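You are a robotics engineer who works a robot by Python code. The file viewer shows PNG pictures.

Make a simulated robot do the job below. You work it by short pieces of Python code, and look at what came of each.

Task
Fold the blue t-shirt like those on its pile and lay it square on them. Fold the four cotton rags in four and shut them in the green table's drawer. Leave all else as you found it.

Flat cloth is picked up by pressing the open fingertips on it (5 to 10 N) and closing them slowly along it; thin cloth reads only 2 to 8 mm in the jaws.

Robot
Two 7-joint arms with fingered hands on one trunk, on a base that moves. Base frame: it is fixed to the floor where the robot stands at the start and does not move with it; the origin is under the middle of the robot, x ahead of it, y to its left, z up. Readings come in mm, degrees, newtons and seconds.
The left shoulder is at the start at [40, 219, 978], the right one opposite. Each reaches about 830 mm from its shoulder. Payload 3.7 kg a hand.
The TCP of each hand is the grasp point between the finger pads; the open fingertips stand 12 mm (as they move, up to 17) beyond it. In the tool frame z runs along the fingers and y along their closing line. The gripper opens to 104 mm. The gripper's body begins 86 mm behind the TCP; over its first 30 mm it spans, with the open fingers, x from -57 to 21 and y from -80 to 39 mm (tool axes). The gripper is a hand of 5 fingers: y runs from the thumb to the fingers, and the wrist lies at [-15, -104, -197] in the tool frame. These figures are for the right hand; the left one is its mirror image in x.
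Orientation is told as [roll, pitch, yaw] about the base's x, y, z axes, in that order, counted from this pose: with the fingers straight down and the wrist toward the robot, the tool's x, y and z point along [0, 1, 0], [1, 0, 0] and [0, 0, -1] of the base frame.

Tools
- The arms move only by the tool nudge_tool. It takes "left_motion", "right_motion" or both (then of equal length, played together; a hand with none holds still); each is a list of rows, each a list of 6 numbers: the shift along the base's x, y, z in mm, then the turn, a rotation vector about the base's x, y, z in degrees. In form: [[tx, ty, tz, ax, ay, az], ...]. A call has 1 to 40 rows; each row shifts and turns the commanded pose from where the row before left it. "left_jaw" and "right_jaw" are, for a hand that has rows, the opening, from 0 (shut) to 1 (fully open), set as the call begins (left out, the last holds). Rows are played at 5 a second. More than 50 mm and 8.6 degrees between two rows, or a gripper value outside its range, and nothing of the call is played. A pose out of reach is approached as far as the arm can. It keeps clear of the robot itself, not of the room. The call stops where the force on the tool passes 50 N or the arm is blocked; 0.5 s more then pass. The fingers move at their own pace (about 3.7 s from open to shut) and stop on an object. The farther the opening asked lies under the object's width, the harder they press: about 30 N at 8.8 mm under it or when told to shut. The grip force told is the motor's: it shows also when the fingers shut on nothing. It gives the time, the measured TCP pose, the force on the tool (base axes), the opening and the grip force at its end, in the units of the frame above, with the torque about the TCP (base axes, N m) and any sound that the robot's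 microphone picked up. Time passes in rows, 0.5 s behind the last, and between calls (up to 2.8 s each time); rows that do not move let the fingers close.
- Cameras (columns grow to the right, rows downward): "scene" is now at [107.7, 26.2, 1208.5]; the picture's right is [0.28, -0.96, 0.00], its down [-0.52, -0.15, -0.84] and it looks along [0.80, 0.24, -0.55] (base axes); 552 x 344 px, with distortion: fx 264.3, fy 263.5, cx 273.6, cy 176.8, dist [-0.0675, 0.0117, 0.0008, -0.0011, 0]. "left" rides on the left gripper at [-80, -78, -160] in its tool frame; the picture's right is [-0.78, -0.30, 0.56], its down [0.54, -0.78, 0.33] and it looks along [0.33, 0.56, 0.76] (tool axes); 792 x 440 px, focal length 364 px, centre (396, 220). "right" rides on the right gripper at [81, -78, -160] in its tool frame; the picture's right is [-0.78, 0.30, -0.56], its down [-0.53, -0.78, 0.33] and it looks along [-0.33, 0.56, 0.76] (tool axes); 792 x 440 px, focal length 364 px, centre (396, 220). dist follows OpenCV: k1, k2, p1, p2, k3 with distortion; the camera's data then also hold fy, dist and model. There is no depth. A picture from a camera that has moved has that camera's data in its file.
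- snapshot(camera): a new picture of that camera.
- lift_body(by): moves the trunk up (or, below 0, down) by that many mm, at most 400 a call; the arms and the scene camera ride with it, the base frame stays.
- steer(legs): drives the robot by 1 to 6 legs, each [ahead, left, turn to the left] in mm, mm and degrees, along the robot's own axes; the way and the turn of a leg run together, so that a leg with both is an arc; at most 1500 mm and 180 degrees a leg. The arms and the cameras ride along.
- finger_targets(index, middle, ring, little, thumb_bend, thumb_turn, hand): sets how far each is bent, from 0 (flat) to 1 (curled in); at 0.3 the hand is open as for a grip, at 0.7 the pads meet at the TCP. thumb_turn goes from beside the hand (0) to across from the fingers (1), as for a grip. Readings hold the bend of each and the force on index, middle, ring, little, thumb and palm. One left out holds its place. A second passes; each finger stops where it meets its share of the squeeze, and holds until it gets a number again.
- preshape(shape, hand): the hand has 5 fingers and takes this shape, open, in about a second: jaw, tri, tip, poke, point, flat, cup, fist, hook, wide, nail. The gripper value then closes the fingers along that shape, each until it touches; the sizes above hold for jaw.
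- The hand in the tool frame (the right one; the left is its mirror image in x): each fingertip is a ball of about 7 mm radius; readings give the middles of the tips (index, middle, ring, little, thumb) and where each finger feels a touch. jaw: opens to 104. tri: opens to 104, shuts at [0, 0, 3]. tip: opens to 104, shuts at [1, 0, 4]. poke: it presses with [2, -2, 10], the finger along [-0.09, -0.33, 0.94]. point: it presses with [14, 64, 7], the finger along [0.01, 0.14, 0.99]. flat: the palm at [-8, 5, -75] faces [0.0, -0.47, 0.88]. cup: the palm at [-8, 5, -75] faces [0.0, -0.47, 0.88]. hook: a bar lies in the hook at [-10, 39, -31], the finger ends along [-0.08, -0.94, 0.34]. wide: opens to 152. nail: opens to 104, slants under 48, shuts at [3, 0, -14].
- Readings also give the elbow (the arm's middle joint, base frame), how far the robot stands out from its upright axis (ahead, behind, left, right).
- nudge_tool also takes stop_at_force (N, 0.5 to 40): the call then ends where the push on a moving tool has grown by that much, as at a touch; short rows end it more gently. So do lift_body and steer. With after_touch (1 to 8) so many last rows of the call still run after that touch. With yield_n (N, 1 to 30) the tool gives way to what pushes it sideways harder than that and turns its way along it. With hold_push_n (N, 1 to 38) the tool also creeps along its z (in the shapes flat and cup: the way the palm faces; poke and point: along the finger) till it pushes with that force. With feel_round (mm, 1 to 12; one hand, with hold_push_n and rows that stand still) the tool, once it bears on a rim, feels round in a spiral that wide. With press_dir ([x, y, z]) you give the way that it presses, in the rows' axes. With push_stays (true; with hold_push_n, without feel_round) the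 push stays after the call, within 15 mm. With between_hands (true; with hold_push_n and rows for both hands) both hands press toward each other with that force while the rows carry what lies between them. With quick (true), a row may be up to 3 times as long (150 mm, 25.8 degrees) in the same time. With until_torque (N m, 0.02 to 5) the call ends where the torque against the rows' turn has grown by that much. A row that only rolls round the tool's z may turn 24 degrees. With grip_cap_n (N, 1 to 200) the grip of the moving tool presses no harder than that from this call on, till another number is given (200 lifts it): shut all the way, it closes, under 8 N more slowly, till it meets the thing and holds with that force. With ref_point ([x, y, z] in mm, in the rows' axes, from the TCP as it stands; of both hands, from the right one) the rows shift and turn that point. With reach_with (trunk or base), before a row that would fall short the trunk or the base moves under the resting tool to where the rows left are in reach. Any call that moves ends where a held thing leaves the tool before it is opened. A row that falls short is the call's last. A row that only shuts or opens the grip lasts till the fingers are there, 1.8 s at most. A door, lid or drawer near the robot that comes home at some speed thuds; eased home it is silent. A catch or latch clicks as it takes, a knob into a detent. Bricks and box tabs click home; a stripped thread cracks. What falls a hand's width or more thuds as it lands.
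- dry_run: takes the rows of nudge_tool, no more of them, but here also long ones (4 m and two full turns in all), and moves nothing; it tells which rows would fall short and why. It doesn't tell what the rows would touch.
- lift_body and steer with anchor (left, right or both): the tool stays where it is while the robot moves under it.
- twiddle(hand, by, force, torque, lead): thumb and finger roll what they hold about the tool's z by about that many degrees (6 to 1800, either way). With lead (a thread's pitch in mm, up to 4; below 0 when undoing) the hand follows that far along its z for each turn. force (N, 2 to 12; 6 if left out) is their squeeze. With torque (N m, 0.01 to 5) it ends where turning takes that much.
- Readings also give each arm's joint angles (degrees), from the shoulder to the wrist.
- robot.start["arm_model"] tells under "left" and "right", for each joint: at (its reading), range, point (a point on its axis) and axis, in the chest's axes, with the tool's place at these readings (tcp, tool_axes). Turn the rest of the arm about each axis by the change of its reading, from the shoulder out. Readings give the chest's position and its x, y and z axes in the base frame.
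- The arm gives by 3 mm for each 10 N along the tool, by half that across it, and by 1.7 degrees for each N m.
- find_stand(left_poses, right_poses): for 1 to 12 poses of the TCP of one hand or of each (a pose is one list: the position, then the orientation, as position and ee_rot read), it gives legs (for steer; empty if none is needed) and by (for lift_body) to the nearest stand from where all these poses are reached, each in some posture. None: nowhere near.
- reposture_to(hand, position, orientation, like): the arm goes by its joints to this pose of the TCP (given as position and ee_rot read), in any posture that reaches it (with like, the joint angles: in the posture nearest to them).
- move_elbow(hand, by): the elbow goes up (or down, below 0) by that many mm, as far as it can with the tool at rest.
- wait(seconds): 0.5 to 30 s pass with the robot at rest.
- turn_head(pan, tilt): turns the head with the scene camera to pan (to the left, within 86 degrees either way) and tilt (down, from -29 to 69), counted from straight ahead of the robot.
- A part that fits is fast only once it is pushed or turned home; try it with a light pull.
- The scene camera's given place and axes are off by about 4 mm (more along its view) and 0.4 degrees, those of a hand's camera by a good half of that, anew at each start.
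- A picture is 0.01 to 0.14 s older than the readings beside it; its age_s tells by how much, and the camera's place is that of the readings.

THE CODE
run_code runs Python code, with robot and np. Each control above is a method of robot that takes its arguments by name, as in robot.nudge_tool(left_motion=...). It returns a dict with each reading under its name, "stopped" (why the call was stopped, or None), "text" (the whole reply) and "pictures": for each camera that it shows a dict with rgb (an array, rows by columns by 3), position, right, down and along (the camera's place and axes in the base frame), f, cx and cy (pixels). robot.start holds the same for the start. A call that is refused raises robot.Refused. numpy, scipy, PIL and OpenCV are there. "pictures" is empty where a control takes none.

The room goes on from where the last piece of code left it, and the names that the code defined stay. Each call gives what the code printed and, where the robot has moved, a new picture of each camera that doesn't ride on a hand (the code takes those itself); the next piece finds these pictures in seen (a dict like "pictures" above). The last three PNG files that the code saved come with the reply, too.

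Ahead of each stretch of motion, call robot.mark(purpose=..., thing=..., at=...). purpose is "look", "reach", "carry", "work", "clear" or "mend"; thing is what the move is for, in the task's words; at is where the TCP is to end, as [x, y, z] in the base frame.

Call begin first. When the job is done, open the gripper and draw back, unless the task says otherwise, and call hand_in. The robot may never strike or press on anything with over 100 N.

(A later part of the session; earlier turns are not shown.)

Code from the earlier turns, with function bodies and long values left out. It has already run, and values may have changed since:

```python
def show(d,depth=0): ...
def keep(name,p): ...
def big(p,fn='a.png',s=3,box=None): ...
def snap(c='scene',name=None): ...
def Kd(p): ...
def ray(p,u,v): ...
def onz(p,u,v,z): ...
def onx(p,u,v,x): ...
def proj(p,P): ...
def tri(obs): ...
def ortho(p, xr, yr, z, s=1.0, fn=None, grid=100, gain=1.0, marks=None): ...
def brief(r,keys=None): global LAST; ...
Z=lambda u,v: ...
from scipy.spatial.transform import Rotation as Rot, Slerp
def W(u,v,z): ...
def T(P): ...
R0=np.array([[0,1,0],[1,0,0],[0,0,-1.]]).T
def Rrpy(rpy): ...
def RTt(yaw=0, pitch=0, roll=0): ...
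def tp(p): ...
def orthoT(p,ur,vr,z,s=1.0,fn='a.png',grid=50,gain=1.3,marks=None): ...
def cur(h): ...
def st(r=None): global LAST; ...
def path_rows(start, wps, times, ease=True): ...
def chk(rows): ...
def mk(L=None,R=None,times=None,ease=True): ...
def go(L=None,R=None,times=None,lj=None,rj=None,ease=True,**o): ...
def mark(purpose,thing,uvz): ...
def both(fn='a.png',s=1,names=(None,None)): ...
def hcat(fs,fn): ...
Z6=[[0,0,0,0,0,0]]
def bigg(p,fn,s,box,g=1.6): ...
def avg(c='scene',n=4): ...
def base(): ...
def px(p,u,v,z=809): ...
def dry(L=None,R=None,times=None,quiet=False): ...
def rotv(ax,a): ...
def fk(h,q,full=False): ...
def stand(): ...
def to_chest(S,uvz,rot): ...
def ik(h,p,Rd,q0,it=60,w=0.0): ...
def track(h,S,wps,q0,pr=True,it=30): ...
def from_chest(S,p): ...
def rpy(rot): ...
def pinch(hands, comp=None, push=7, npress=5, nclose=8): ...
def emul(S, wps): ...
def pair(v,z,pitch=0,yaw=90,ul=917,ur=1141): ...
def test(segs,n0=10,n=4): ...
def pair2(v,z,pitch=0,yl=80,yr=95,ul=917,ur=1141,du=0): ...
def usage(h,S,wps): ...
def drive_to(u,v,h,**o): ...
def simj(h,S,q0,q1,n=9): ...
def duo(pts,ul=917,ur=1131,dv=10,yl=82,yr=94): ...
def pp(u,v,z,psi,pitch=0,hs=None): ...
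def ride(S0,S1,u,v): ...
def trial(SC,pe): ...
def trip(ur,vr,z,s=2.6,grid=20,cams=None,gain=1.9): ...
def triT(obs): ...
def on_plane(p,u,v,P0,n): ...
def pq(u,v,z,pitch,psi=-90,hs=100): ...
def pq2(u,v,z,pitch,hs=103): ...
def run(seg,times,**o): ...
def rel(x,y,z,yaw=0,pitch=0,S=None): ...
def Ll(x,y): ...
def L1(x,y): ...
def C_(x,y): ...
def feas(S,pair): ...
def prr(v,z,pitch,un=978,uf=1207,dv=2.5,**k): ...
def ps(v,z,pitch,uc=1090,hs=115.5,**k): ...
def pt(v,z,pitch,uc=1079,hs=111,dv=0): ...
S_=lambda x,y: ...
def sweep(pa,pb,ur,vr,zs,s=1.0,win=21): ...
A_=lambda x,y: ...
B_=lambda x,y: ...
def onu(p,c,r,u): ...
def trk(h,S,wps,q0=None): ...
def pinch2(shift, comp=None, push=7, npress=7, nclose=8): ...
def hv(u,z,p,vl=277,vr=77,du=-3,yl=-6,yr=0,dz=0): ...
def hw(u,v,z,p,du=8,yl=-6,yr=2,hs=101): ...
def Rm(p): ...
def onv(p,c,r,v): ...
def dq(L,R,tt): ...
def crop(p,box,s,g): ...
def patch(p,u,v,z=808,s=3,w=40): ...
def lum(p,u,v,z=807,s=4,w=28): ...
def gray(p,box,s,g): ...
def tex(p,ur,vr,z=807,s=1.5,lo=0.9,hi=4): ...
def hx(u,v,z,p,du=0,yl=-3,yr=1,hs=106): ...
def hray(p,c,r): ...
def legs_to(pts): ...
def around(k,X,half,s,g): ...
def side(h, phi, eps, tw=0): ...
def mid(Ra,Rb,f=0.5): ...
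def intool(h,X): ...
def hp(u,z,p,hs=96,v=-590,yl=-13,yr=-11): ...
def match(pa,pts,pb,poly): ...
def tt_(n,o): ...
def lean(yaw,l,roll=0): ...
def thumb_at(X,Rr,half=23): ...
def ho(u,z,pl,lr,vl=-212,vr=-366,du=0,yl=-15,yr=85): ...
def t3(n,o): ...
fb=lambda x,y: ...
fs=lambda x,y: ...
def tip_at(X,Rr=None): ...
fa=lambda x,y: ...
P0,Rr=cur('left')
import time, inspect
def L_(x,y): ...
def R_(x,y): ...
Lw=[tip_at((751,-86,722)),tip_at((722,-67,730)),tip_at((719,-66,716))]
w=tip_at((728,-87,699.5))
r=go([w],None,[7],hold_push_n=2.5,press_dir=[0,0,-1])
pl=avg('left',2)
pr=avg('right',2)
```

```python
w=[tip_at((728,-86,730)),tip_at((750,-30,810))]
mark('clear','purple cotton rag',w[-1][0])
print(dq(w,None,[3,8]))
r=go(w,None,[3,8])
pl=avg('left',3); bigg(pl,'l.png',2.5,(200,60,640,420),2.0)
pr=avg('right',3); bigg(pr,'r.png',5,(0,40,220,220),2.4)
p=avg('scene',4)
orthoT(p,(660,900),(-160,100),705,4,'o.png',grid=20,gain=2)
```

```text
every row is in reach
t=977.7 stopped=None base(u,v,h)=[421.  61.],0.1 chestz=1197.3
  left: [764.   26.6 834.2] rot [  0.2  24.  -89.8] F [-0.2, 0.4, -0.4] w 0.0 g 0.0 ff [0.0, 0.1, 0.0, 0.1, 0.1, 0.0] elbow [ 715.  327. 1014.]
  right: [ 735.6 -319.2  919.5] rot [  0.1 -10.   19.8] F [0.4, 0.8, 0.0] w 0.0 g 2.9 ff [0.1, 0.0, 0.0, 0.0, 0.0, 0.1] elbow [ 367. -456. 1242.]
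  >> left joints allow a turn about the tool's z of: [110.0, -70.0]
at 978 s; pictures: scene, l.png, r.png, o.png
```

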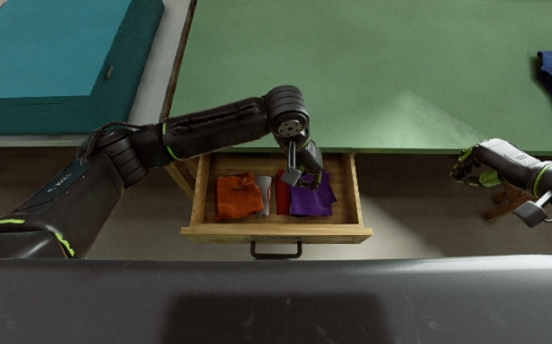

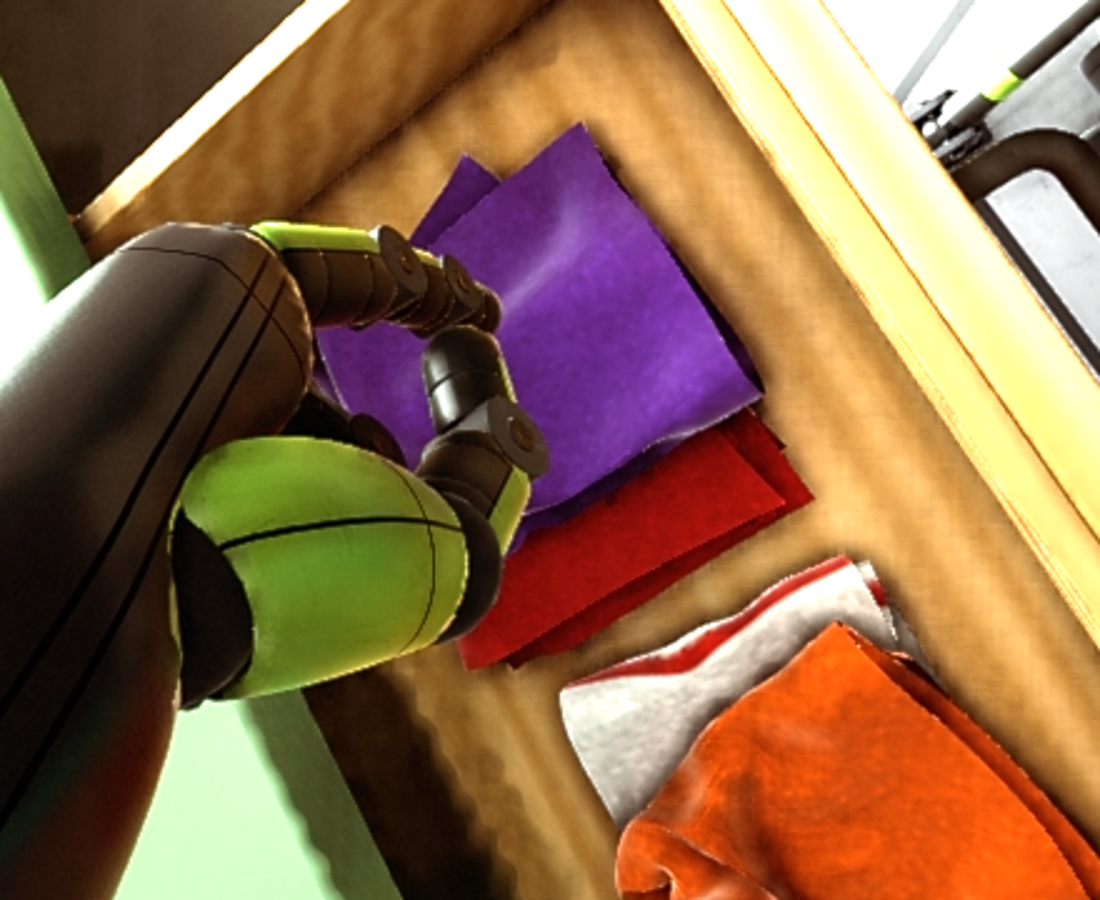

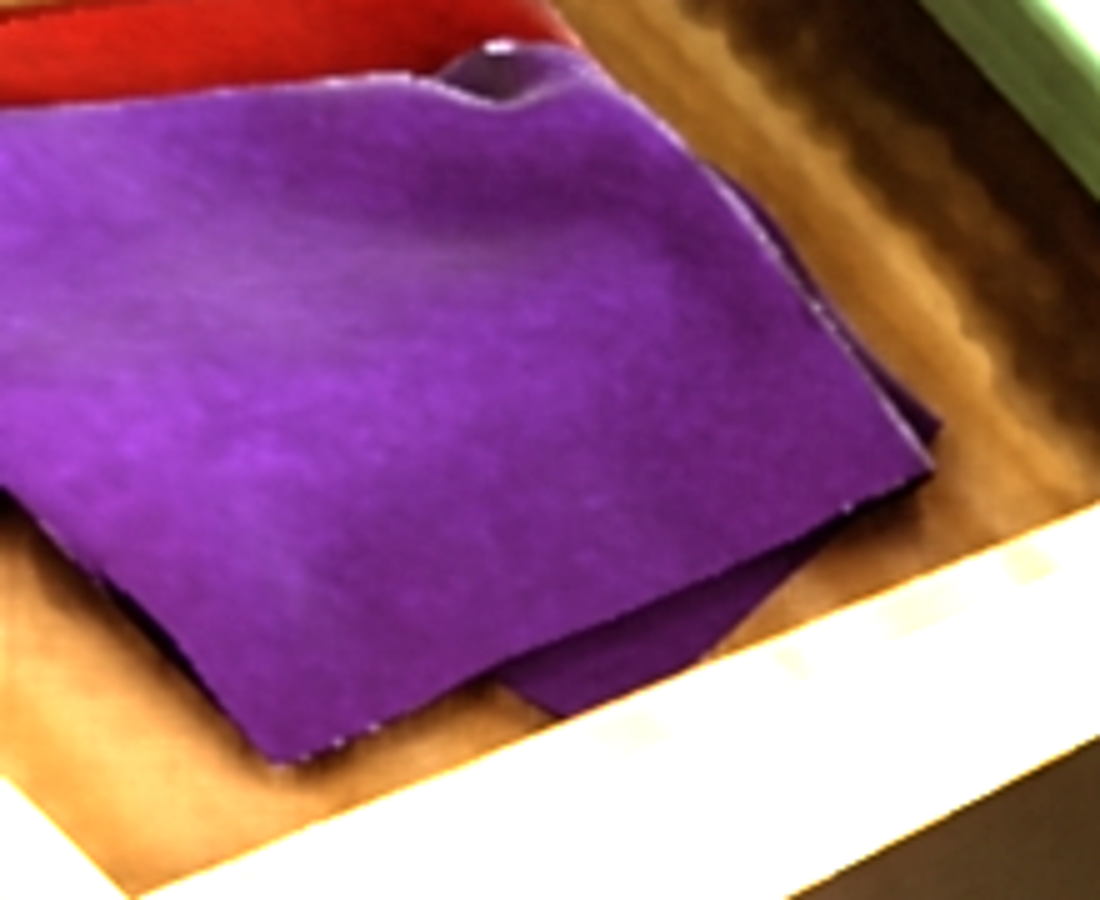

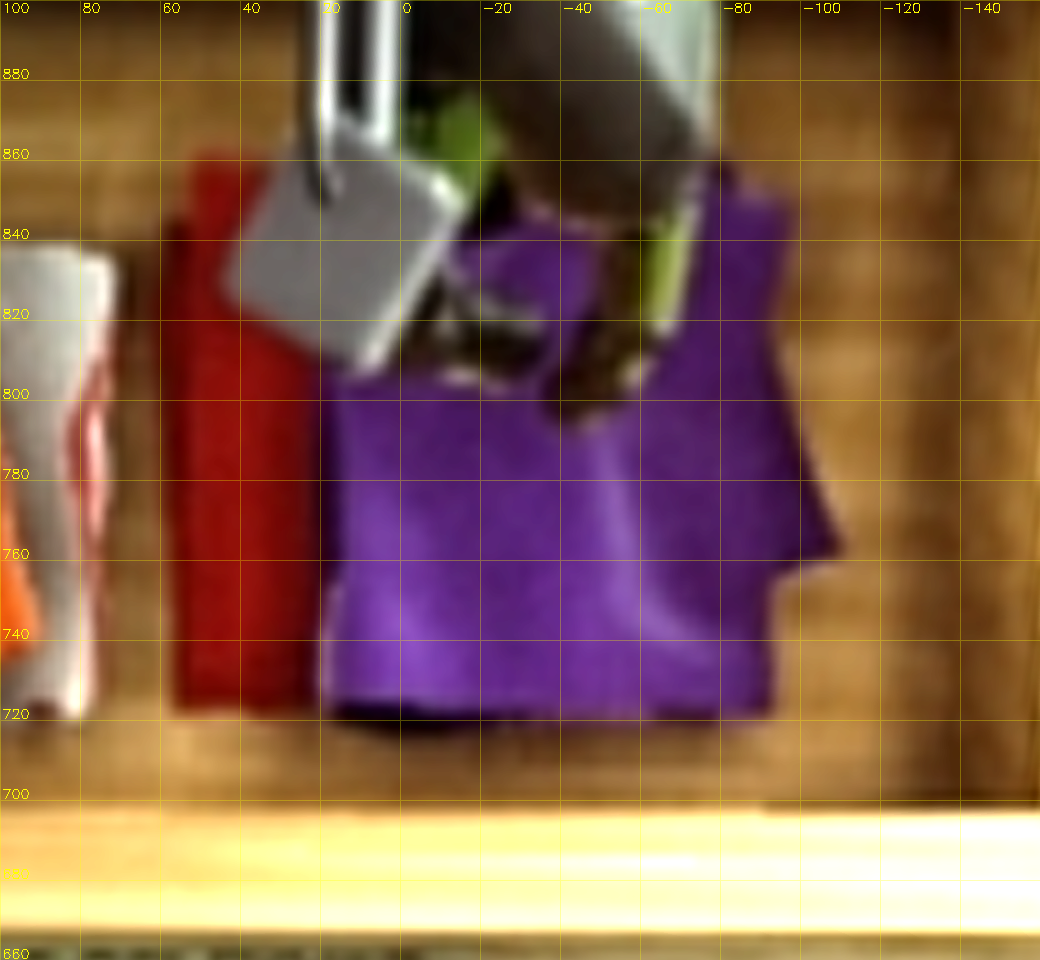

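```python
def L2(x,y): return (200+x/2.5,60+y/2.5)
for nm,a,z in (('stray',L2(465,153),697),('top',L2(582,123),701),('top',L2(582,123),708),('cross',L2(501,182),700),('cross2',L2(428,246),700),('fold near',L2(762,393),720)):
    print(nm,z,np.round(px(pl,*a,z=z)))
for yaw in (-28,-50):
    for hand in ('left',):
        w=[((755,-20,800),RTt(-60,10)),((745,-95,740),RTt(yaw,0)),((745,-95,703),RTt(yaw,0))]
        print(yaw,dq(w,None,[5,12,15]))
print(np.round(LAST['left_fingertips'],1))
```

```text
stray 697 [ 755. -118.  697.]
top 701 [713. -97. 701.]
top 708 [712. -94. 708.]
cross 700 [749. -99. 700.]
cross2 700 [786. -97. 700.]
fold near 720 [710.  17. 720.]
-28 every row is in reach
-50 every row is in reach
[[-13.6  63.3  -0.2]
 [  9.7  -6.6 -57.2]
 [ 24.7 -10.3 -62.9]
 [ 36.4  -9.8 -67.2]
 [-17.2  31.3 -25.9]]
at 978 s; pictures: scene
```

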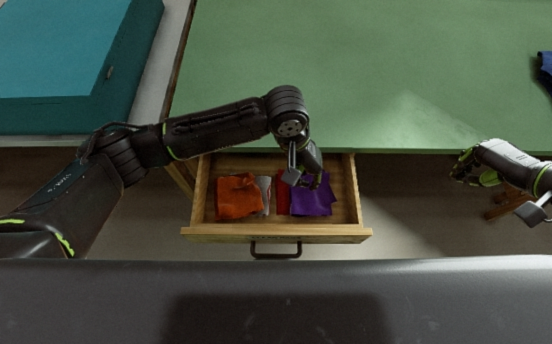

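```python
mark('reach','purple cotton rag',(741,-98,735))
r=robot.preshape(shape='tip',hand='left'); 
print(np.round(r['left_fingertips'],1), r['left_width'])
for rl in (18,-18):
    Rr=RTt(-22,0,rl); 
    M=Rr.as_matrix()
    print(rl, np.round(M,2))
print(inspect.getdoc(RTt))
print(R0 if 'R0' in globals() else None)
```

```text
[[ -0.6  58.2   1.7]
 [  9.1  -4.1 -47.7]
 [ 25.4  -8.4 -56.2]
 [ 36.   -9.5 -63.2]
 [ -1.1 -56.6   3.5]] 92.8
18 [[ 0.95  0.29 -0.09]
 [-0.31  0.91 -0.29]
 [ 0.    0.31  0.95]]
-18 [[ 0.95  0.29  0.09]
 [-0.31  0.91  0.29]
 [ 0.   -0.31  0.95]]
None
[[ 0.  1.  0.]
 [ 1.  0.  0.]
 [ 0.  0. -1.]]
at 979 s; pictures: scene
```

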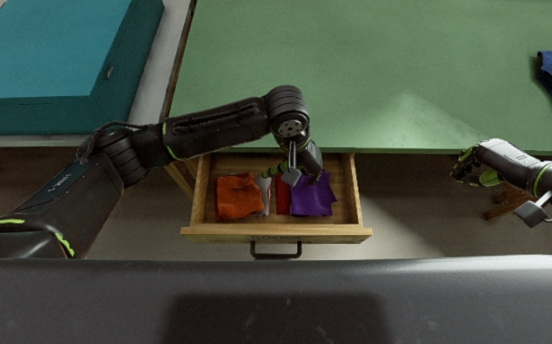

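```python
RP=RTt(-22,0,-18)
w=[((752,-55,800),RTt(-45,8,-12)),((741,-98,728),RP)]
print(dq(w,None,[8,16]))
r=go(w,None,[8,16],lj=0.27)
def tipsT(r,h='left'):
    P,Rr=cur(h)
    M=Rr.as_matrix()@R0
    return np.array([T(P+M@np.array(t)) for t in r[h+'_fingertips']])
print(np.round(r['left_fingertips'],1)); print(np.round(tipsT(r),1))
pl=avg('left',3); bigg(pl,'l.png',2.5,(200,60,640,420),2.0)
pr=avg('right',3); bigg(pr,'r.png',4,(0,0,280,220),2.0)
```

```text
every row is in reach
t=984.6 stopped=None base(u,v,h)=[421.  61.],0.1 chestz=1196.9
  left: [740.4 -97.3 727.7] rot [-18.2   0.3 -21.7] F [-0.5, 0.2, -0.2] w 29.6 g 0.1 ff [0.1, 0.1, 0.0, 0.1, 0.0, 0.1] elbow [566. 286. 898.]
  right: [ 735.2 -319.6  919.8] rot [  0.1 -10.   19.8] F [0.5, 0.8, -0.2] w 0.0 g 2.6 ff [0.0, 0.0, 0.0, 0.0, 0.1, 0.0] elbow [ 368. -456. 1241.]
  >> left joints allow a turn about the tool's z of: [50.0, -30.0]
[[  0.9  20.4   4. ]
 [  9.5  -4.4 -47. ]
 [ 24.8  -7.4 -55.3]
 [ 37.2  -7.8 -62.4]
 [  0.3 -22.4   3. ]]
[[ 759.2 -105.2  723.5]
 [ 745.2  -73.7  769.4]
 [ 748.8  -56.7  772.5]
 [ 753.6  -43.5  775.4]
 [ 719.3  -89.6  724.9]]
at 985 s; pictures: scene, l.png, r.png
```

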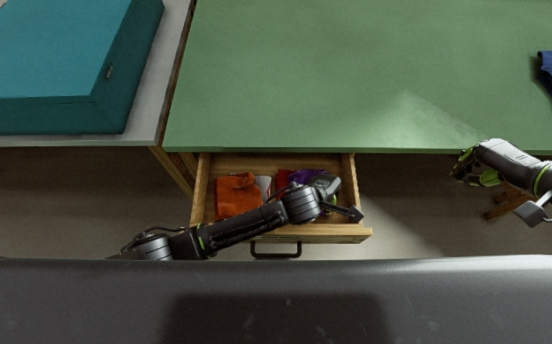

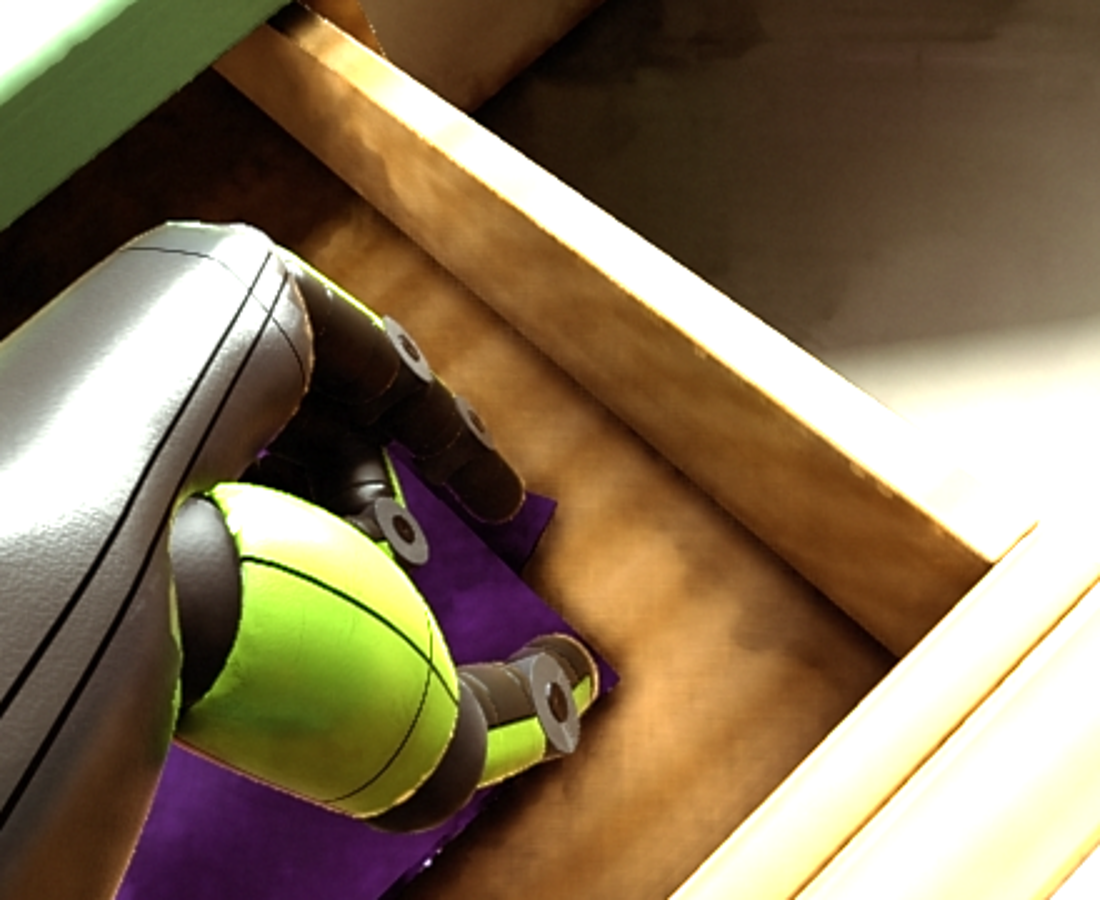

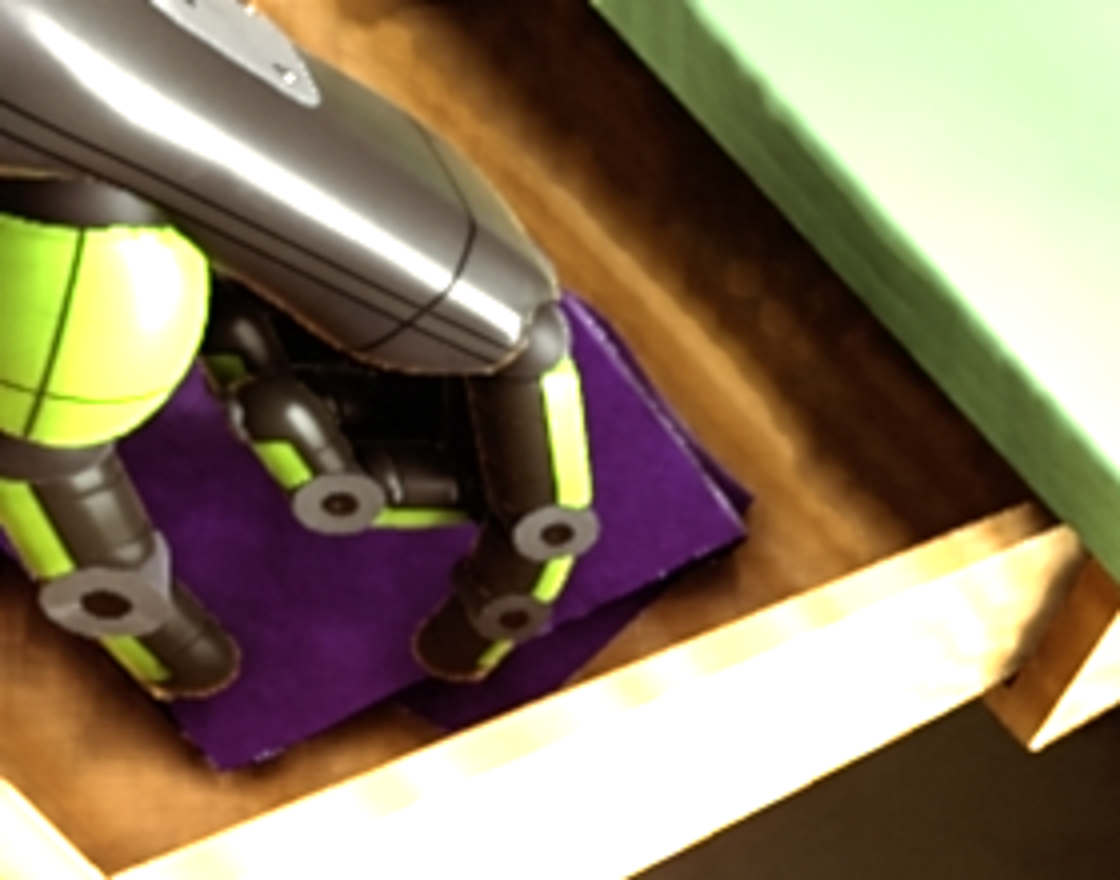

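```python
for nm,a,z in (('stray',L2(557,501),697),('top',L2(620,680),701),('top',L2(620,680),708),('cross',L2(521,571),700),('cross',L2(521,571),706)):
    print(nm,z,np.round(px(pl,*a,z=z)))
```

```text
stray 697 [ 757. -119.  697.]
top 701 [ 713. -100.  701.]
top 708 [ 712. -100.  708.]
cross 700 [ 749. -100.  700.]
cross 706 [ 746. -100.  706.]
at 985 s; pictures: none, as the robot has not moved
```

```python
mark('work','purple cotton rag',(743,-100.5,703))
r=go([((743,-100.5,716),RP),((743,-100.5,698),RP)],None,[2,7],ease=False,stop_at_force=3.5)
print(np.round(tipsT(r),1))
pl=avg('left',3); bigg(pl,'l.png',4,(340,200,520,380),2.4)
pr=avg('right',3); bigg(pr,'r.png',5,(0,60,220,220),2.4)
```

```text
t=986.6 stopped=stopped in row 7 (left hand): the force on the tool changed by as much as was asked; the commanded pose now lies on the row's line, as far along as the tool got base(u,v,h)=[421.  61.],0.1 chestz=1196.9
  left: [ 742.9 -100.7  705.3] rot [-17.8   0.  -22.4] F [-0.4, 0.2, 1.5] w 27.2 g 0.0 ff [0.1, 0.0, 0.0, 0.1, 0.1, 0.0] elbow [564. 281. 897.]
  right: [ 735.  -319.8  919.7] rot [  0.1 -10.   19.8] F [0.2, 1.1, 0.0] w 0.0 g 2.9 ff [0.0, 0.1, 0.1, 0.1, 0.0, 0.1] elbow [ 368. -456. 1241.]
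  >> left joints allow a turn about the tool's z of: [50.0, -20.0]
  >> stopped in row 7 (left hand): the force on the tool changed by as much as was asked; the commanded pose now lies on the row's line, as far along as the tool got
[[ 761.6 -108.8  701.2]
 [ 747.8  -77.4  747.1]
 [ 751.5  -60.4  750.4]
 [ 756.5  -47.3  753.3]
 [ 722.   -92.7  702.4]]
at 987 s; pictures: scene, l.png, r.png
```

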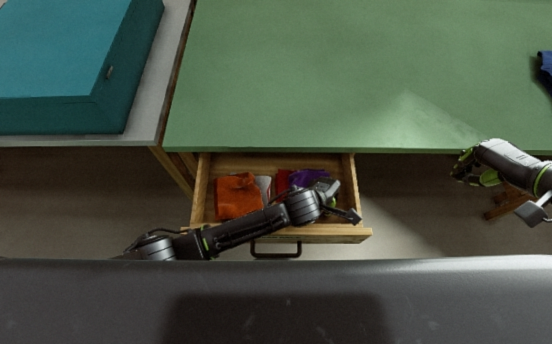

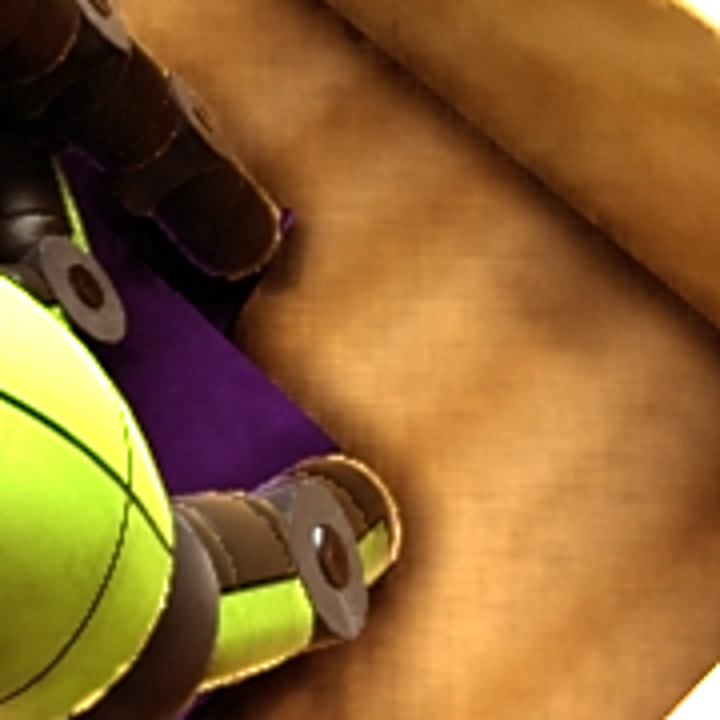

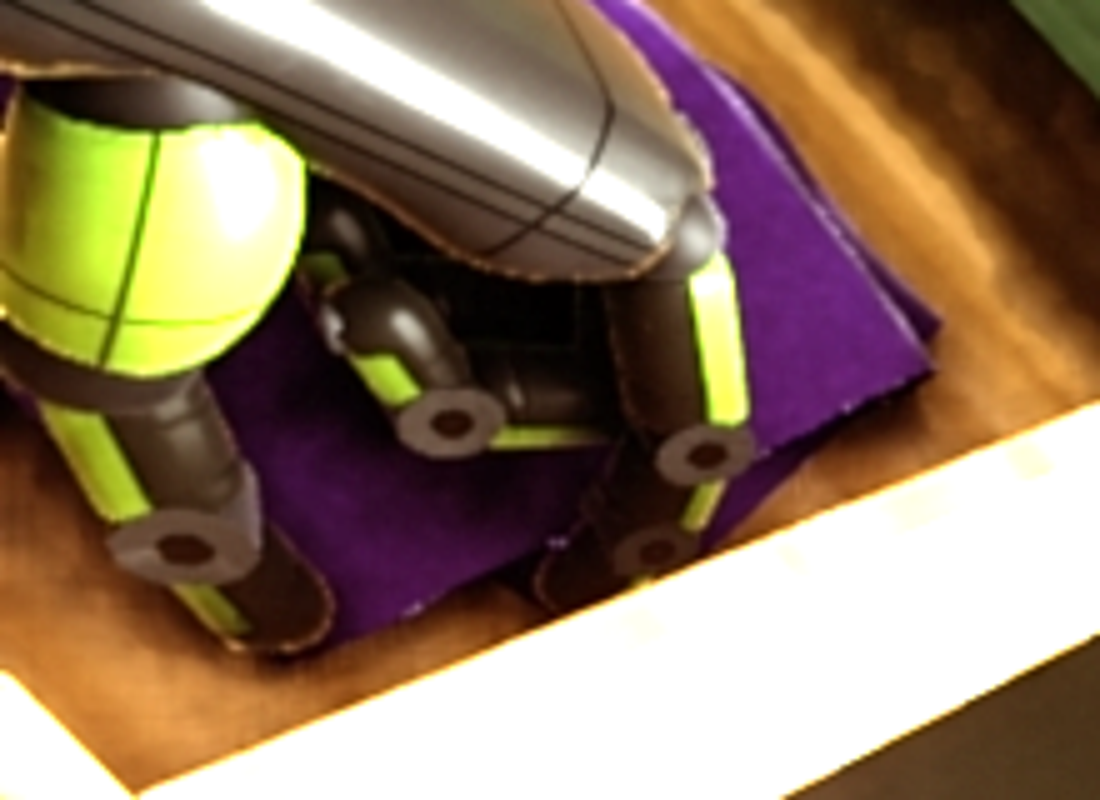

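```python
r=robot.nudge_tool(left_motion=[Z6]*3,hold_push_n=6,press_dir=[0,0,-1]); st(r)
print(np.round(tipsT(r),1)[[0,4]])
z=T(cur('left')[0])[2]
def rz(d): return Rot.from_euler('z',d,degrees=True)
P0,Rn=cur('left'); Pt=T(P0)
w=[((Pt[0]-5,Pt[1]+1,Pt[2]),rz(-24)*Rn),((Pt[0]-5,Pt[1]+1,Pt[2]),rz(-24)*Rn)]
r=go(w,None,[5,7],lj=0.07,ease=False,hold_push_n=6,press_dir=[0,0,-1])
print(np.round(tipsT(r),1)[[0,4]])
pl=avg('left',3); bigg(pl,'l.png',4,(340,200,560,400),2.4)
pr=avg('right',3); bigg(pr,'r.png',5,(0,60,220,220),2.4)
```

```text
Traceback (most recent call last):
  File "code309", line 1, in <module>
    r=robot.nudge_tool(left_motion=[Z6]*3,hold_push_n=6,press_dir=[0,0,-1]); st(r)
Refused: a row must be a list of 6 entries
at 987 s; pictures: none, as the robot has not moved
```

```python
print(Z6)
r=robot.nudge_tool(left_motion=[[0,0,0,0,0,0]]*3,hold_push_n=6,press_dir=[0,0,-1]); st(r)
print(np.round(tipsT(r),1)[[0,4]])
def rz(d): return Rot.from_euler('z',d,degrees=True)
rows=[[*(W(-1,0.2,0)-W(0,0,0)),0,0,-4.8]]*5+[[0,0,0,0,0,0]]*2
rows=[[float(x) for x in q] for q in rows]
r=robot.nudge_tool(left_motion=rows,left_jaw=0.07,hold_push_n=6,press_dir=[0,0,-1]); st(r)
print(np.round(tipsT(r),1)[[0,4]])
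pl=avg('left',3); bigg(pl,'l.png',4,(340,200,560,400),2.4)
pr=avg('right',3); bigg(pr,'r.png',5,(0,60,220,220),2.4)
```

```text
[[0, 0, 0, 0, 0, 0]]
t=987.3 stopped=None base(u,v,h)=[421.  61.],0.1 chestz=1196.8
  left: [ 742.6 -100.9  704.8] rot [-18.    0.  -22.4] F [-0.8, 1.4, 5.9] w 28.0 g 0.0 ff [0.1, 0.1, 0.1, 0.0, 0.1, 0.0] elbow [564. 281. 897.]
  right: [ 734.7 -319.5  920. ] rot [  0.1 -10.1  19.8] F [0.5, 1.0, 0.4] w 0.0 g 2.9 ff [0.1, 0.0, 0.0, 0.0, 0.1, 0.1] elbow [ 368. -456. 1241.]
  >> left joints allow a turn about the tool's z of: [50.0, -20.0]
[[ 761.3 -109.   700.7]
 [ 721.7  -92.9  701.9]]
t=989.1 stopped=stopped in row 7 (left hand): the held thing left the tool; the commanded pose is now the measured one base(u,v,h)=[421.  61.],0.1 chestz=1197.0
  left: [ 739.6 -100.9  705.1] rot [-18.   -0.1 -45.7] F [0.5, -1.0, 4.6] w 7.2 g 0.1 ff [0.1, 0.0, 0.0, 0.0, 0.1, 0.0] elbow [624. 303. 926.]
  right: [ 735.2 -319.7  919.8] rot [  0.1 -10.   19.8] F [0.1, 1.1, 0.2] w 0.0 g 2.7 ff [0.1, 0.0, 0.1, 0.0, 0.0, 0.1] elbow [ 368. -456. 1241.]
  >> left joints allow a turn about the tool's z of: [30.0, -40.0]
  >> stopped in row 7 (left hand): the held thing left the tool; the commanded pose is now the measured one
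[[ 745.7 -109.9  700.7]
 [ 729.9  -94.   702.9]]
at 989 s; pictures: scene, l.png, r.png
```

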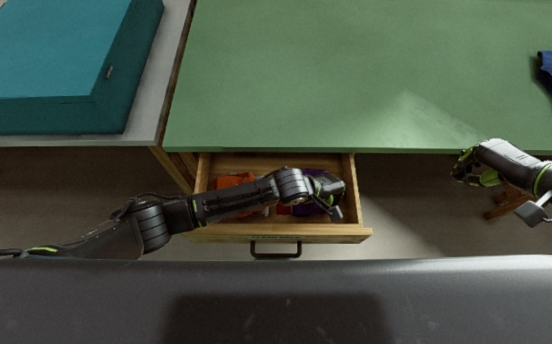

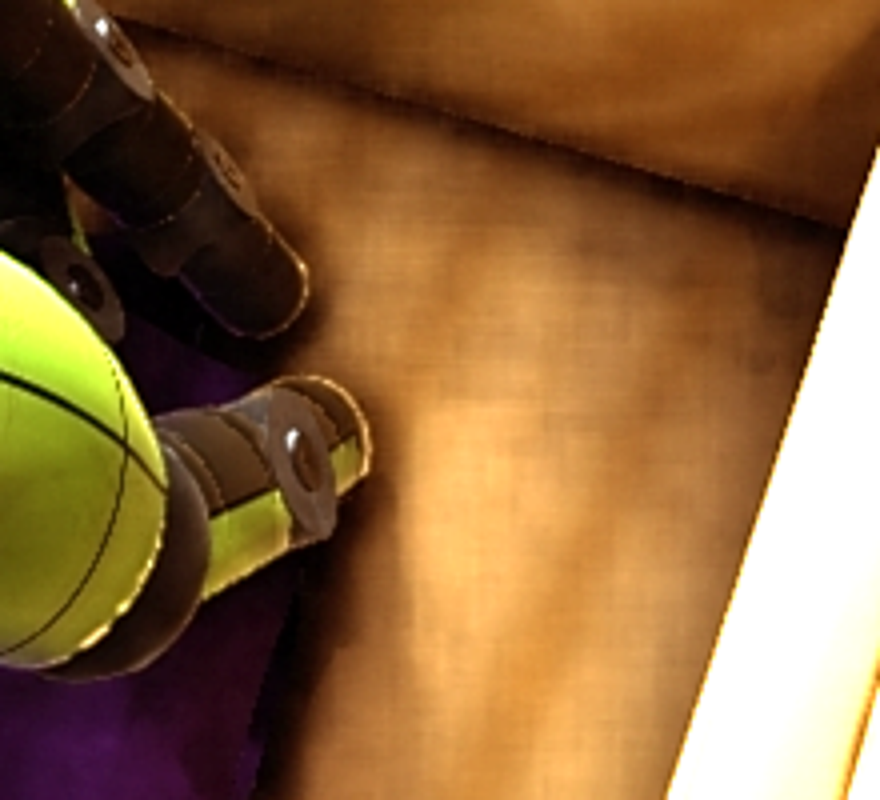

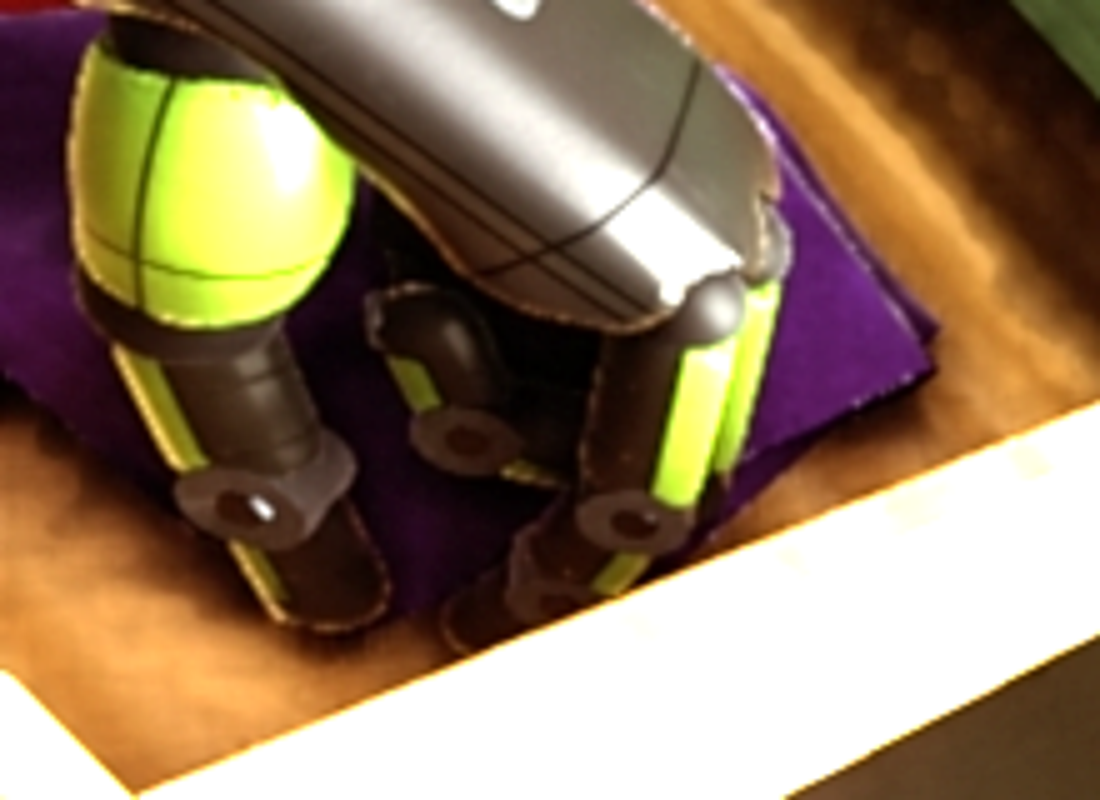

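```python
P0,Rn=cur('left'); Pt=T(P0)
w=[((Pt[0],Pt[1],728),Rn),((765,-35,815),RTt(-50,5,-10))]
mark('clear','purple cotton rag',w[-1][0])
print(dq(w,None,[3,8]))
r=go(w,None,[3,8])
pl=avg('left',3); bigg(pl,'l.png',3,(260,140,640,440),2.0)
pr=avg('right',3); bigg(pr,'r.png',5,(0,40,220,220),2.4)
p=avg('scene',4)
orthoT(p,(660,900),(-160,100),705,4,'o.png',grid=20,gain=2)
```

```text
every row is in reach
t=991.2 stopped=None base(u,v,h)=[421.  61.],0.1 chestz=1196.9
  left: [764.7 -34.1 813.3] rot [-10.   5. -50.] F [0.3, 0.0, -0.5] w 8.0 g 0.2 ff [0.0, 0.0, 0.0, 0.1, 0.0, 0.0] elbow [672. 347. 970.]
  right: [ 735.6 -319.3  919.6] rot [  0.1 -10.   19.8] F [0.4, 1.1, 0.0] w 0.0 g 2.7 ff [0.0, 0.1, 0.0, 0.0, 0.1, 0.0] elbow [ 368. -456. 1241.]
  >> left joints allow a turn about the tool's z of: [150.0, -70.0]
at 991 s; pictures: scene, l.png, r.png, o.png
```

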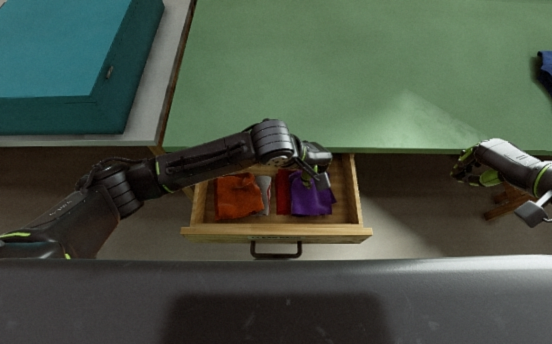

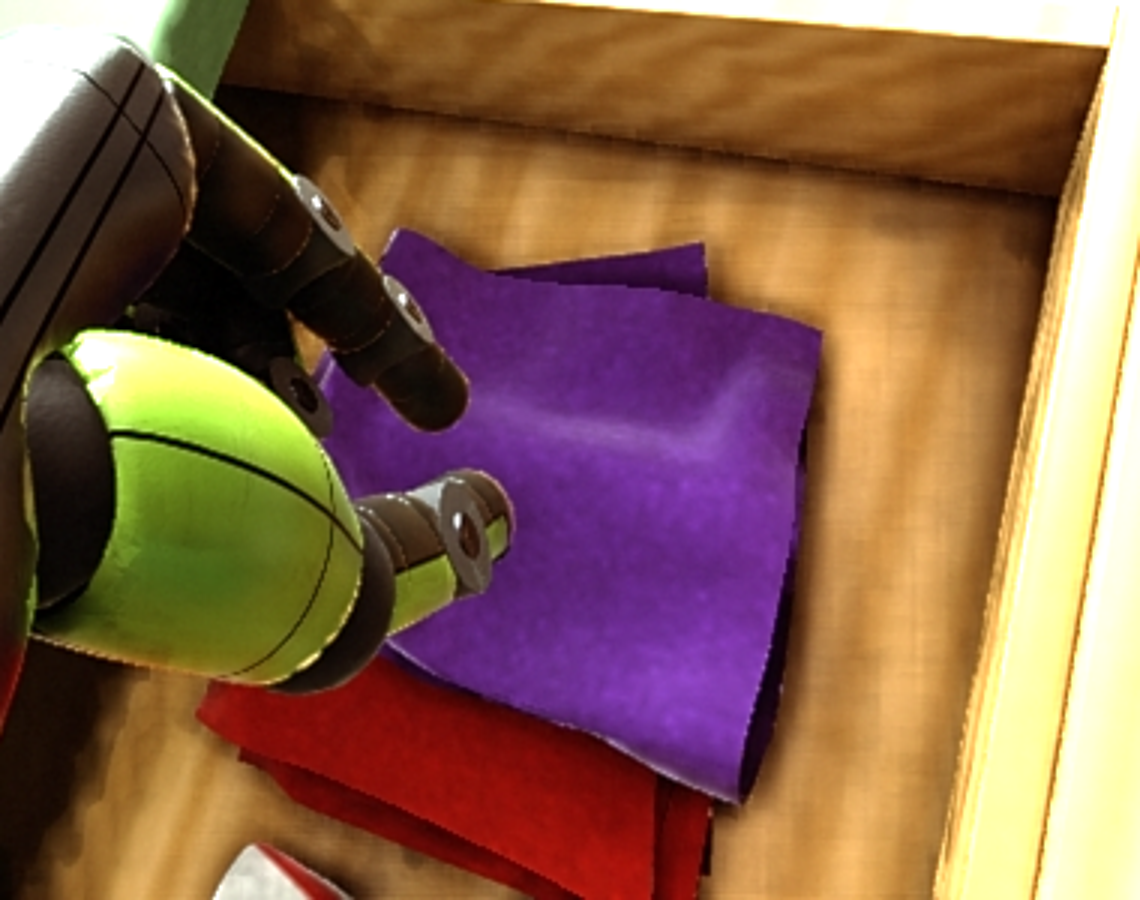

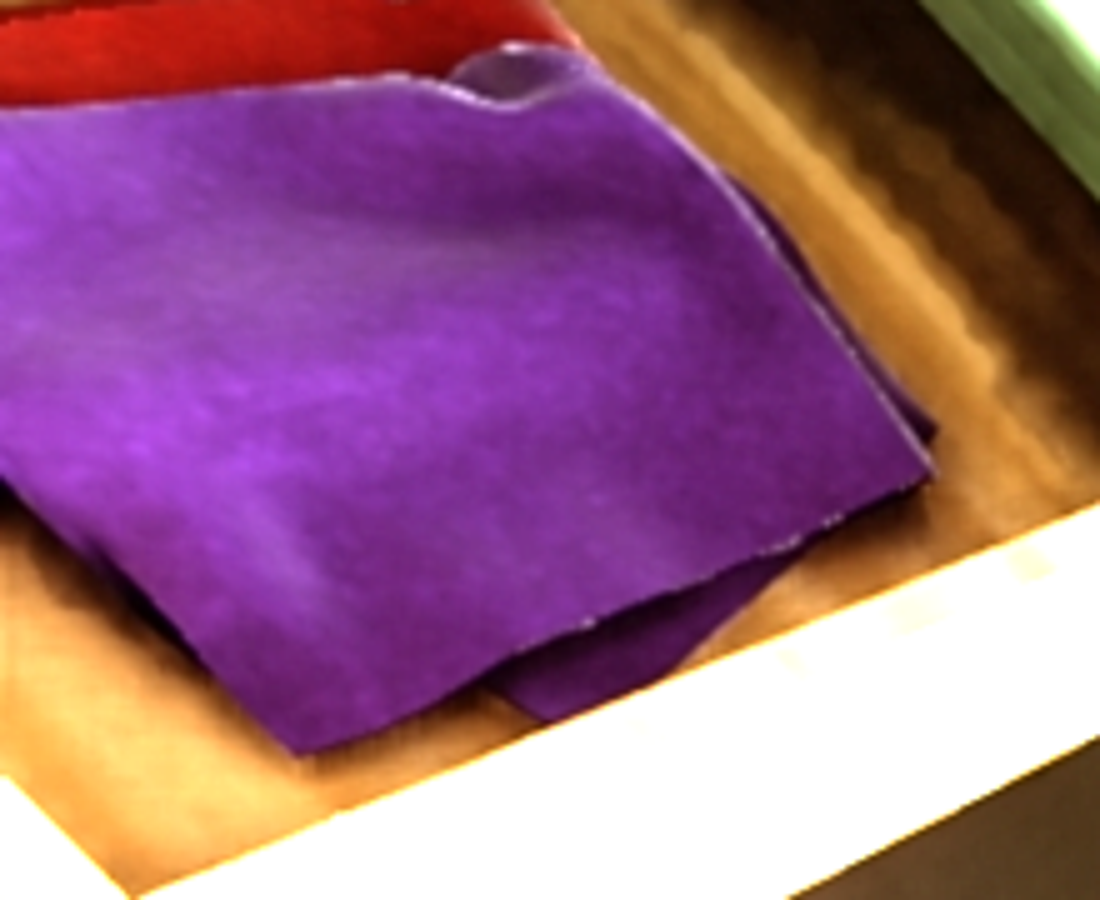

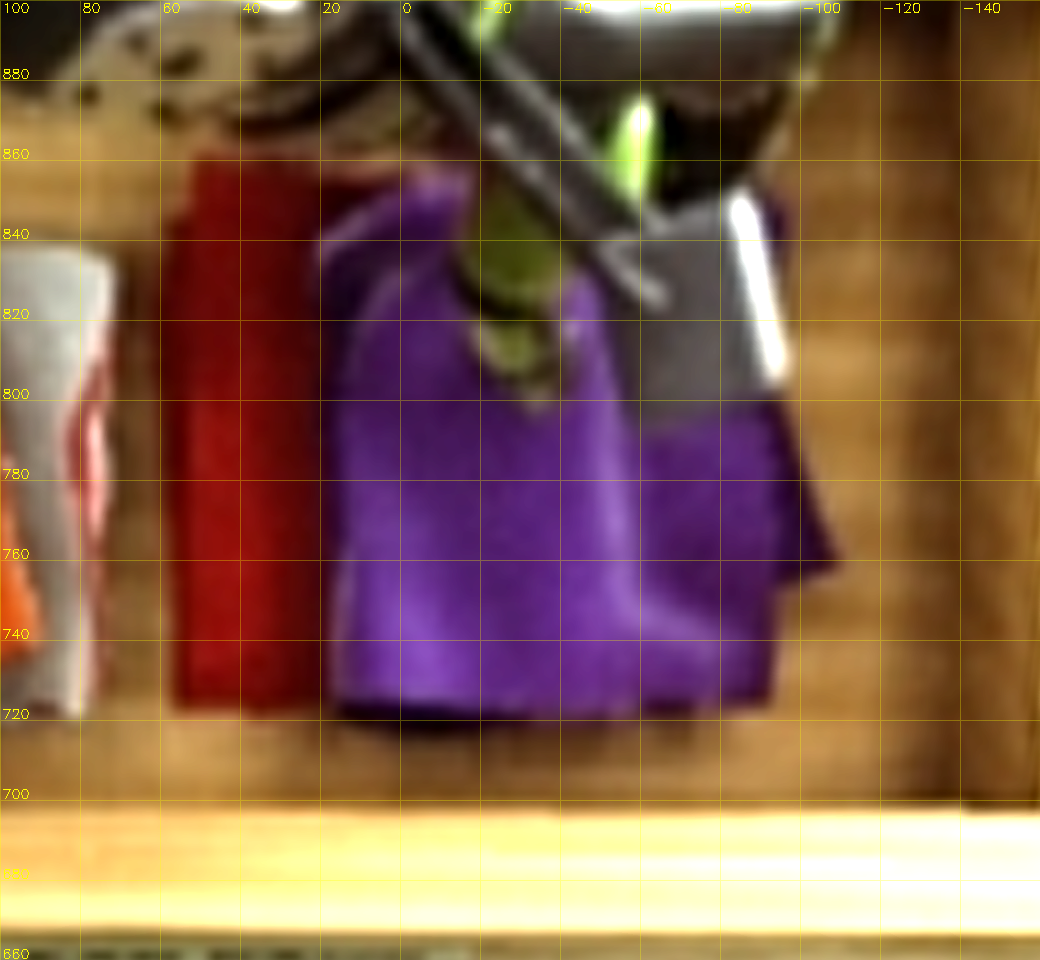

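```python
def L3(x,y): return (260+x/3,140+y/3)
s=px(pl,*L3(704,242),z=697)
for z in (701,708):
    t=px(pl,*L3(823,331),z=z); print(np.round(s),np.round(t),np.linalg.norm(s-t))
print(np.round(px(pl,*L3(398,228),z=703)), np.round(px(pl,*L3(740,803),z=718)))
```

```text
[ 752. -118.  697.] [717. -98. 701.] 41.28934487249705
[ 752. -118.  697.] [716. -96. 708.] 44.13048832723249
[ 844. -104.  703.] [711.  14. 718.]
at 991 s; pictures: none, as the robot has not moved
```

```python
p=avg('scene',4)
orthoT(p,(560,760),(-200,320),707,2.2,'o.png',grid=20,gain=1.6)
Rw=[((660,-200,870),RTt(15,-6,20)),((611,-52,810),RTt(8,-6,30)),((605,18,755),RTt(0,-13,25)),((609,60,732),RTt(0,-18,10)),((614,66,698),RTt(0,-22,0))]
Lw=[((770,60,880),RTt(-45,0,-10)),((775,160,940),RTt(-35,0,-5)),((775,240,975),RTt(-25,-5,0)),((770,290,990),RTt(-20,-10,0)),((765,310,995),RTt(-20,-10,0))]
print(dq(Lw,Rw,[5,10,14,17,20]))
Rw2=Rw+[((843,66,698),RTt(0,-30,0))]
print(dq(None,Rw2,[5,10,14,17,20,32]))
```

```text
left hand would fall short: row 13, 14, 15, 16, 17 (row 13: joint 4 at its end (1 is at the shoulder); short by 8.0 mm and 1.0 degrees; the last pose 
right hand would fall short: row 7 (row 7: joint 3, 4 at its end (1 is at the shoulder); short by 13.0 mm and 1.0 degrees; another posture of the arm 
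at 991 s; pictures: scene, o.png
```

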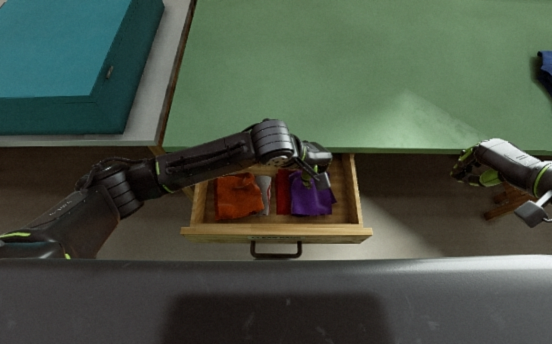

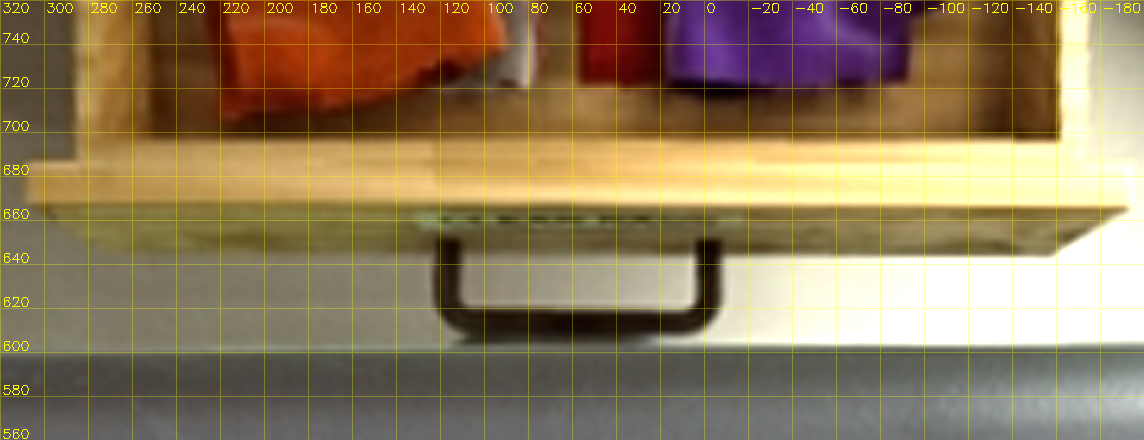

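```python
S=stand(); S2=(S[0]-100,S[1],S[2],S[3])
Rw=[((635,-320,919),RTt(20,-10)),((620,-200,870),RTt(15,-10,8)),((600,-40,810),RTt(8,-14,8)),((600,50,760),RTt(0,-19,2)),((608,66,730),RTt(0,-22,0)),((614,66,698),RTt(0,-22,0)),((730,66,698),RTt(0,-26,0)),((843,66,698),RTt(0,-30,0))]
trk('right',S2,Rw)
Lw=[((665,-34,813),RTt(-50,5,-10)),((690,100,870),RTt(-42,0,-8)),((700,220,910),RTt(-30,-5,-4)),((700,330,930),RTt(-20,-10,0))]
trk('left',S2,Lw)
print(robot.start['arm_model']['right'].keys() if hasattr(robot.start['arm_model']['right'],'keys') else '')
for k,v in robot.start['arm_model']['right'].items():
    print(k, v if not isinstance(v,list) or len(str(v))<200 else [j.get('range') for j in v])
```

```text
r [ 635 -320  919] [ 53. 112. -88. 132.  63. -10.  16.] err 0 0 elbow [ 281. -460. 1259.] wrist [ 511. -381. 1095.]
r [ 620 -200  870] [ 49.  95. -97. 141.  -5. -30.  88.] err 6 1 elbow [ 354. -476. 1200.] wrist [ 501. -279. 1040.]
r [600 -40 810] [ 16.  51. -81. 139. -27. -73.  86.] err 0 0 elbow [ 422. -393.  992.] wrist [ 459. -102.  972.]
r [600  50 760] [ -7.  19. -67. 118. -51. -75.  72.] err 0 0 elbow [ 330. -244.  893.] wrist [437.  28. 912.]
r [608  66 730] [-11.  13. -63. 108. -60. -69.  75.] err 0 0 elbow [ 310. -213.  888.] wrist [437.  51. 874.]
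r [614  66 698] [-10.  12. -62. 101. -61. -64.  80.] err 0 0 elbow [ 313. -208.  887.] wrist [443.  51. 842.]
r [730  66 698] [  4.   9. -58.  89. -54. -58.  80.] err 0 0 elbow [ 392. -190.  883.] wrist [550.  51. 830.]
r [843  66 698] [ 19.   5. -58.  69. -52. -50.  88.] err 0 0 elbow [ 476. -166.  901.] wrist [654.  51. 817.]
l [665 -34 813] [ 44.  16. -76. 105.  38. -67.  35.] err 0 0 elbow [581. 348. 979.] wrist [ 646.   64. 1013.]
l [690 100 870] [ 45.  41. -68. 124.  43. -64.  37.] err 0 0 elbow [ 543.  476. 1027.] wrist [ 641.  201. 1063.]
l [700 220 910] [ 41.  65. -60. 135.  43. -56.  42.] err 0 0 elbow [ 465.  561. 1092.] wrist [ 609.  305. 1096.]
l [700 330 930] [ 32.  89. -54. 137.  36. -39.  52.] err 0 0 elbow [ 382.  597. 1184.] wrist [ 576.  391. 1106.]
dict_keys(['at', 'range', 'point', 'axis', 'slides', 'tcp', 'tool_axes'])
at [72.68, 45.58, -53.37, 123.69, -123.76, 102.11, -117.71]
range [[-66.0, 170.0], [-23.0, 147.0], [-147.0, 147.0], [2.0, 144.0], [-164.0, 164.0], [-115.0, 115.0], [-172.0, 172.0]]
point [[38.9, -151.1, 0.6], [38.9, -219.6, 0.5], [102.5, -287.6, -19.3], [265.4, -434.9, -57.5], [306.3, -359.7, -14.5], [352.5, -187.8, 74.7], [386.0, -187.5, 31.1]]
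axis [[0.0, -1.0, -0.0005], [-0.2967, 0.0005, -0.955], [0.6684, -0.7141, -0.2081], [-0.1687, -0.4181, 0.8926], [0.2319, 0.8633, 0.4482], [-0.7027, 0.4673, -0.5366], [0.6091, 0.0052, -0.7931]]
slides [False, False, False, False, False, False, False]
tcp [458.7, -171.6, -121.5]
tool_axes [[-0.0011, 1.0, 0.0056], [1.0, 0.0011, 0.0091], [0.0091, 0.0056, -0.9999]]
at 991 s; pictures: none, as the robot has not moved
```

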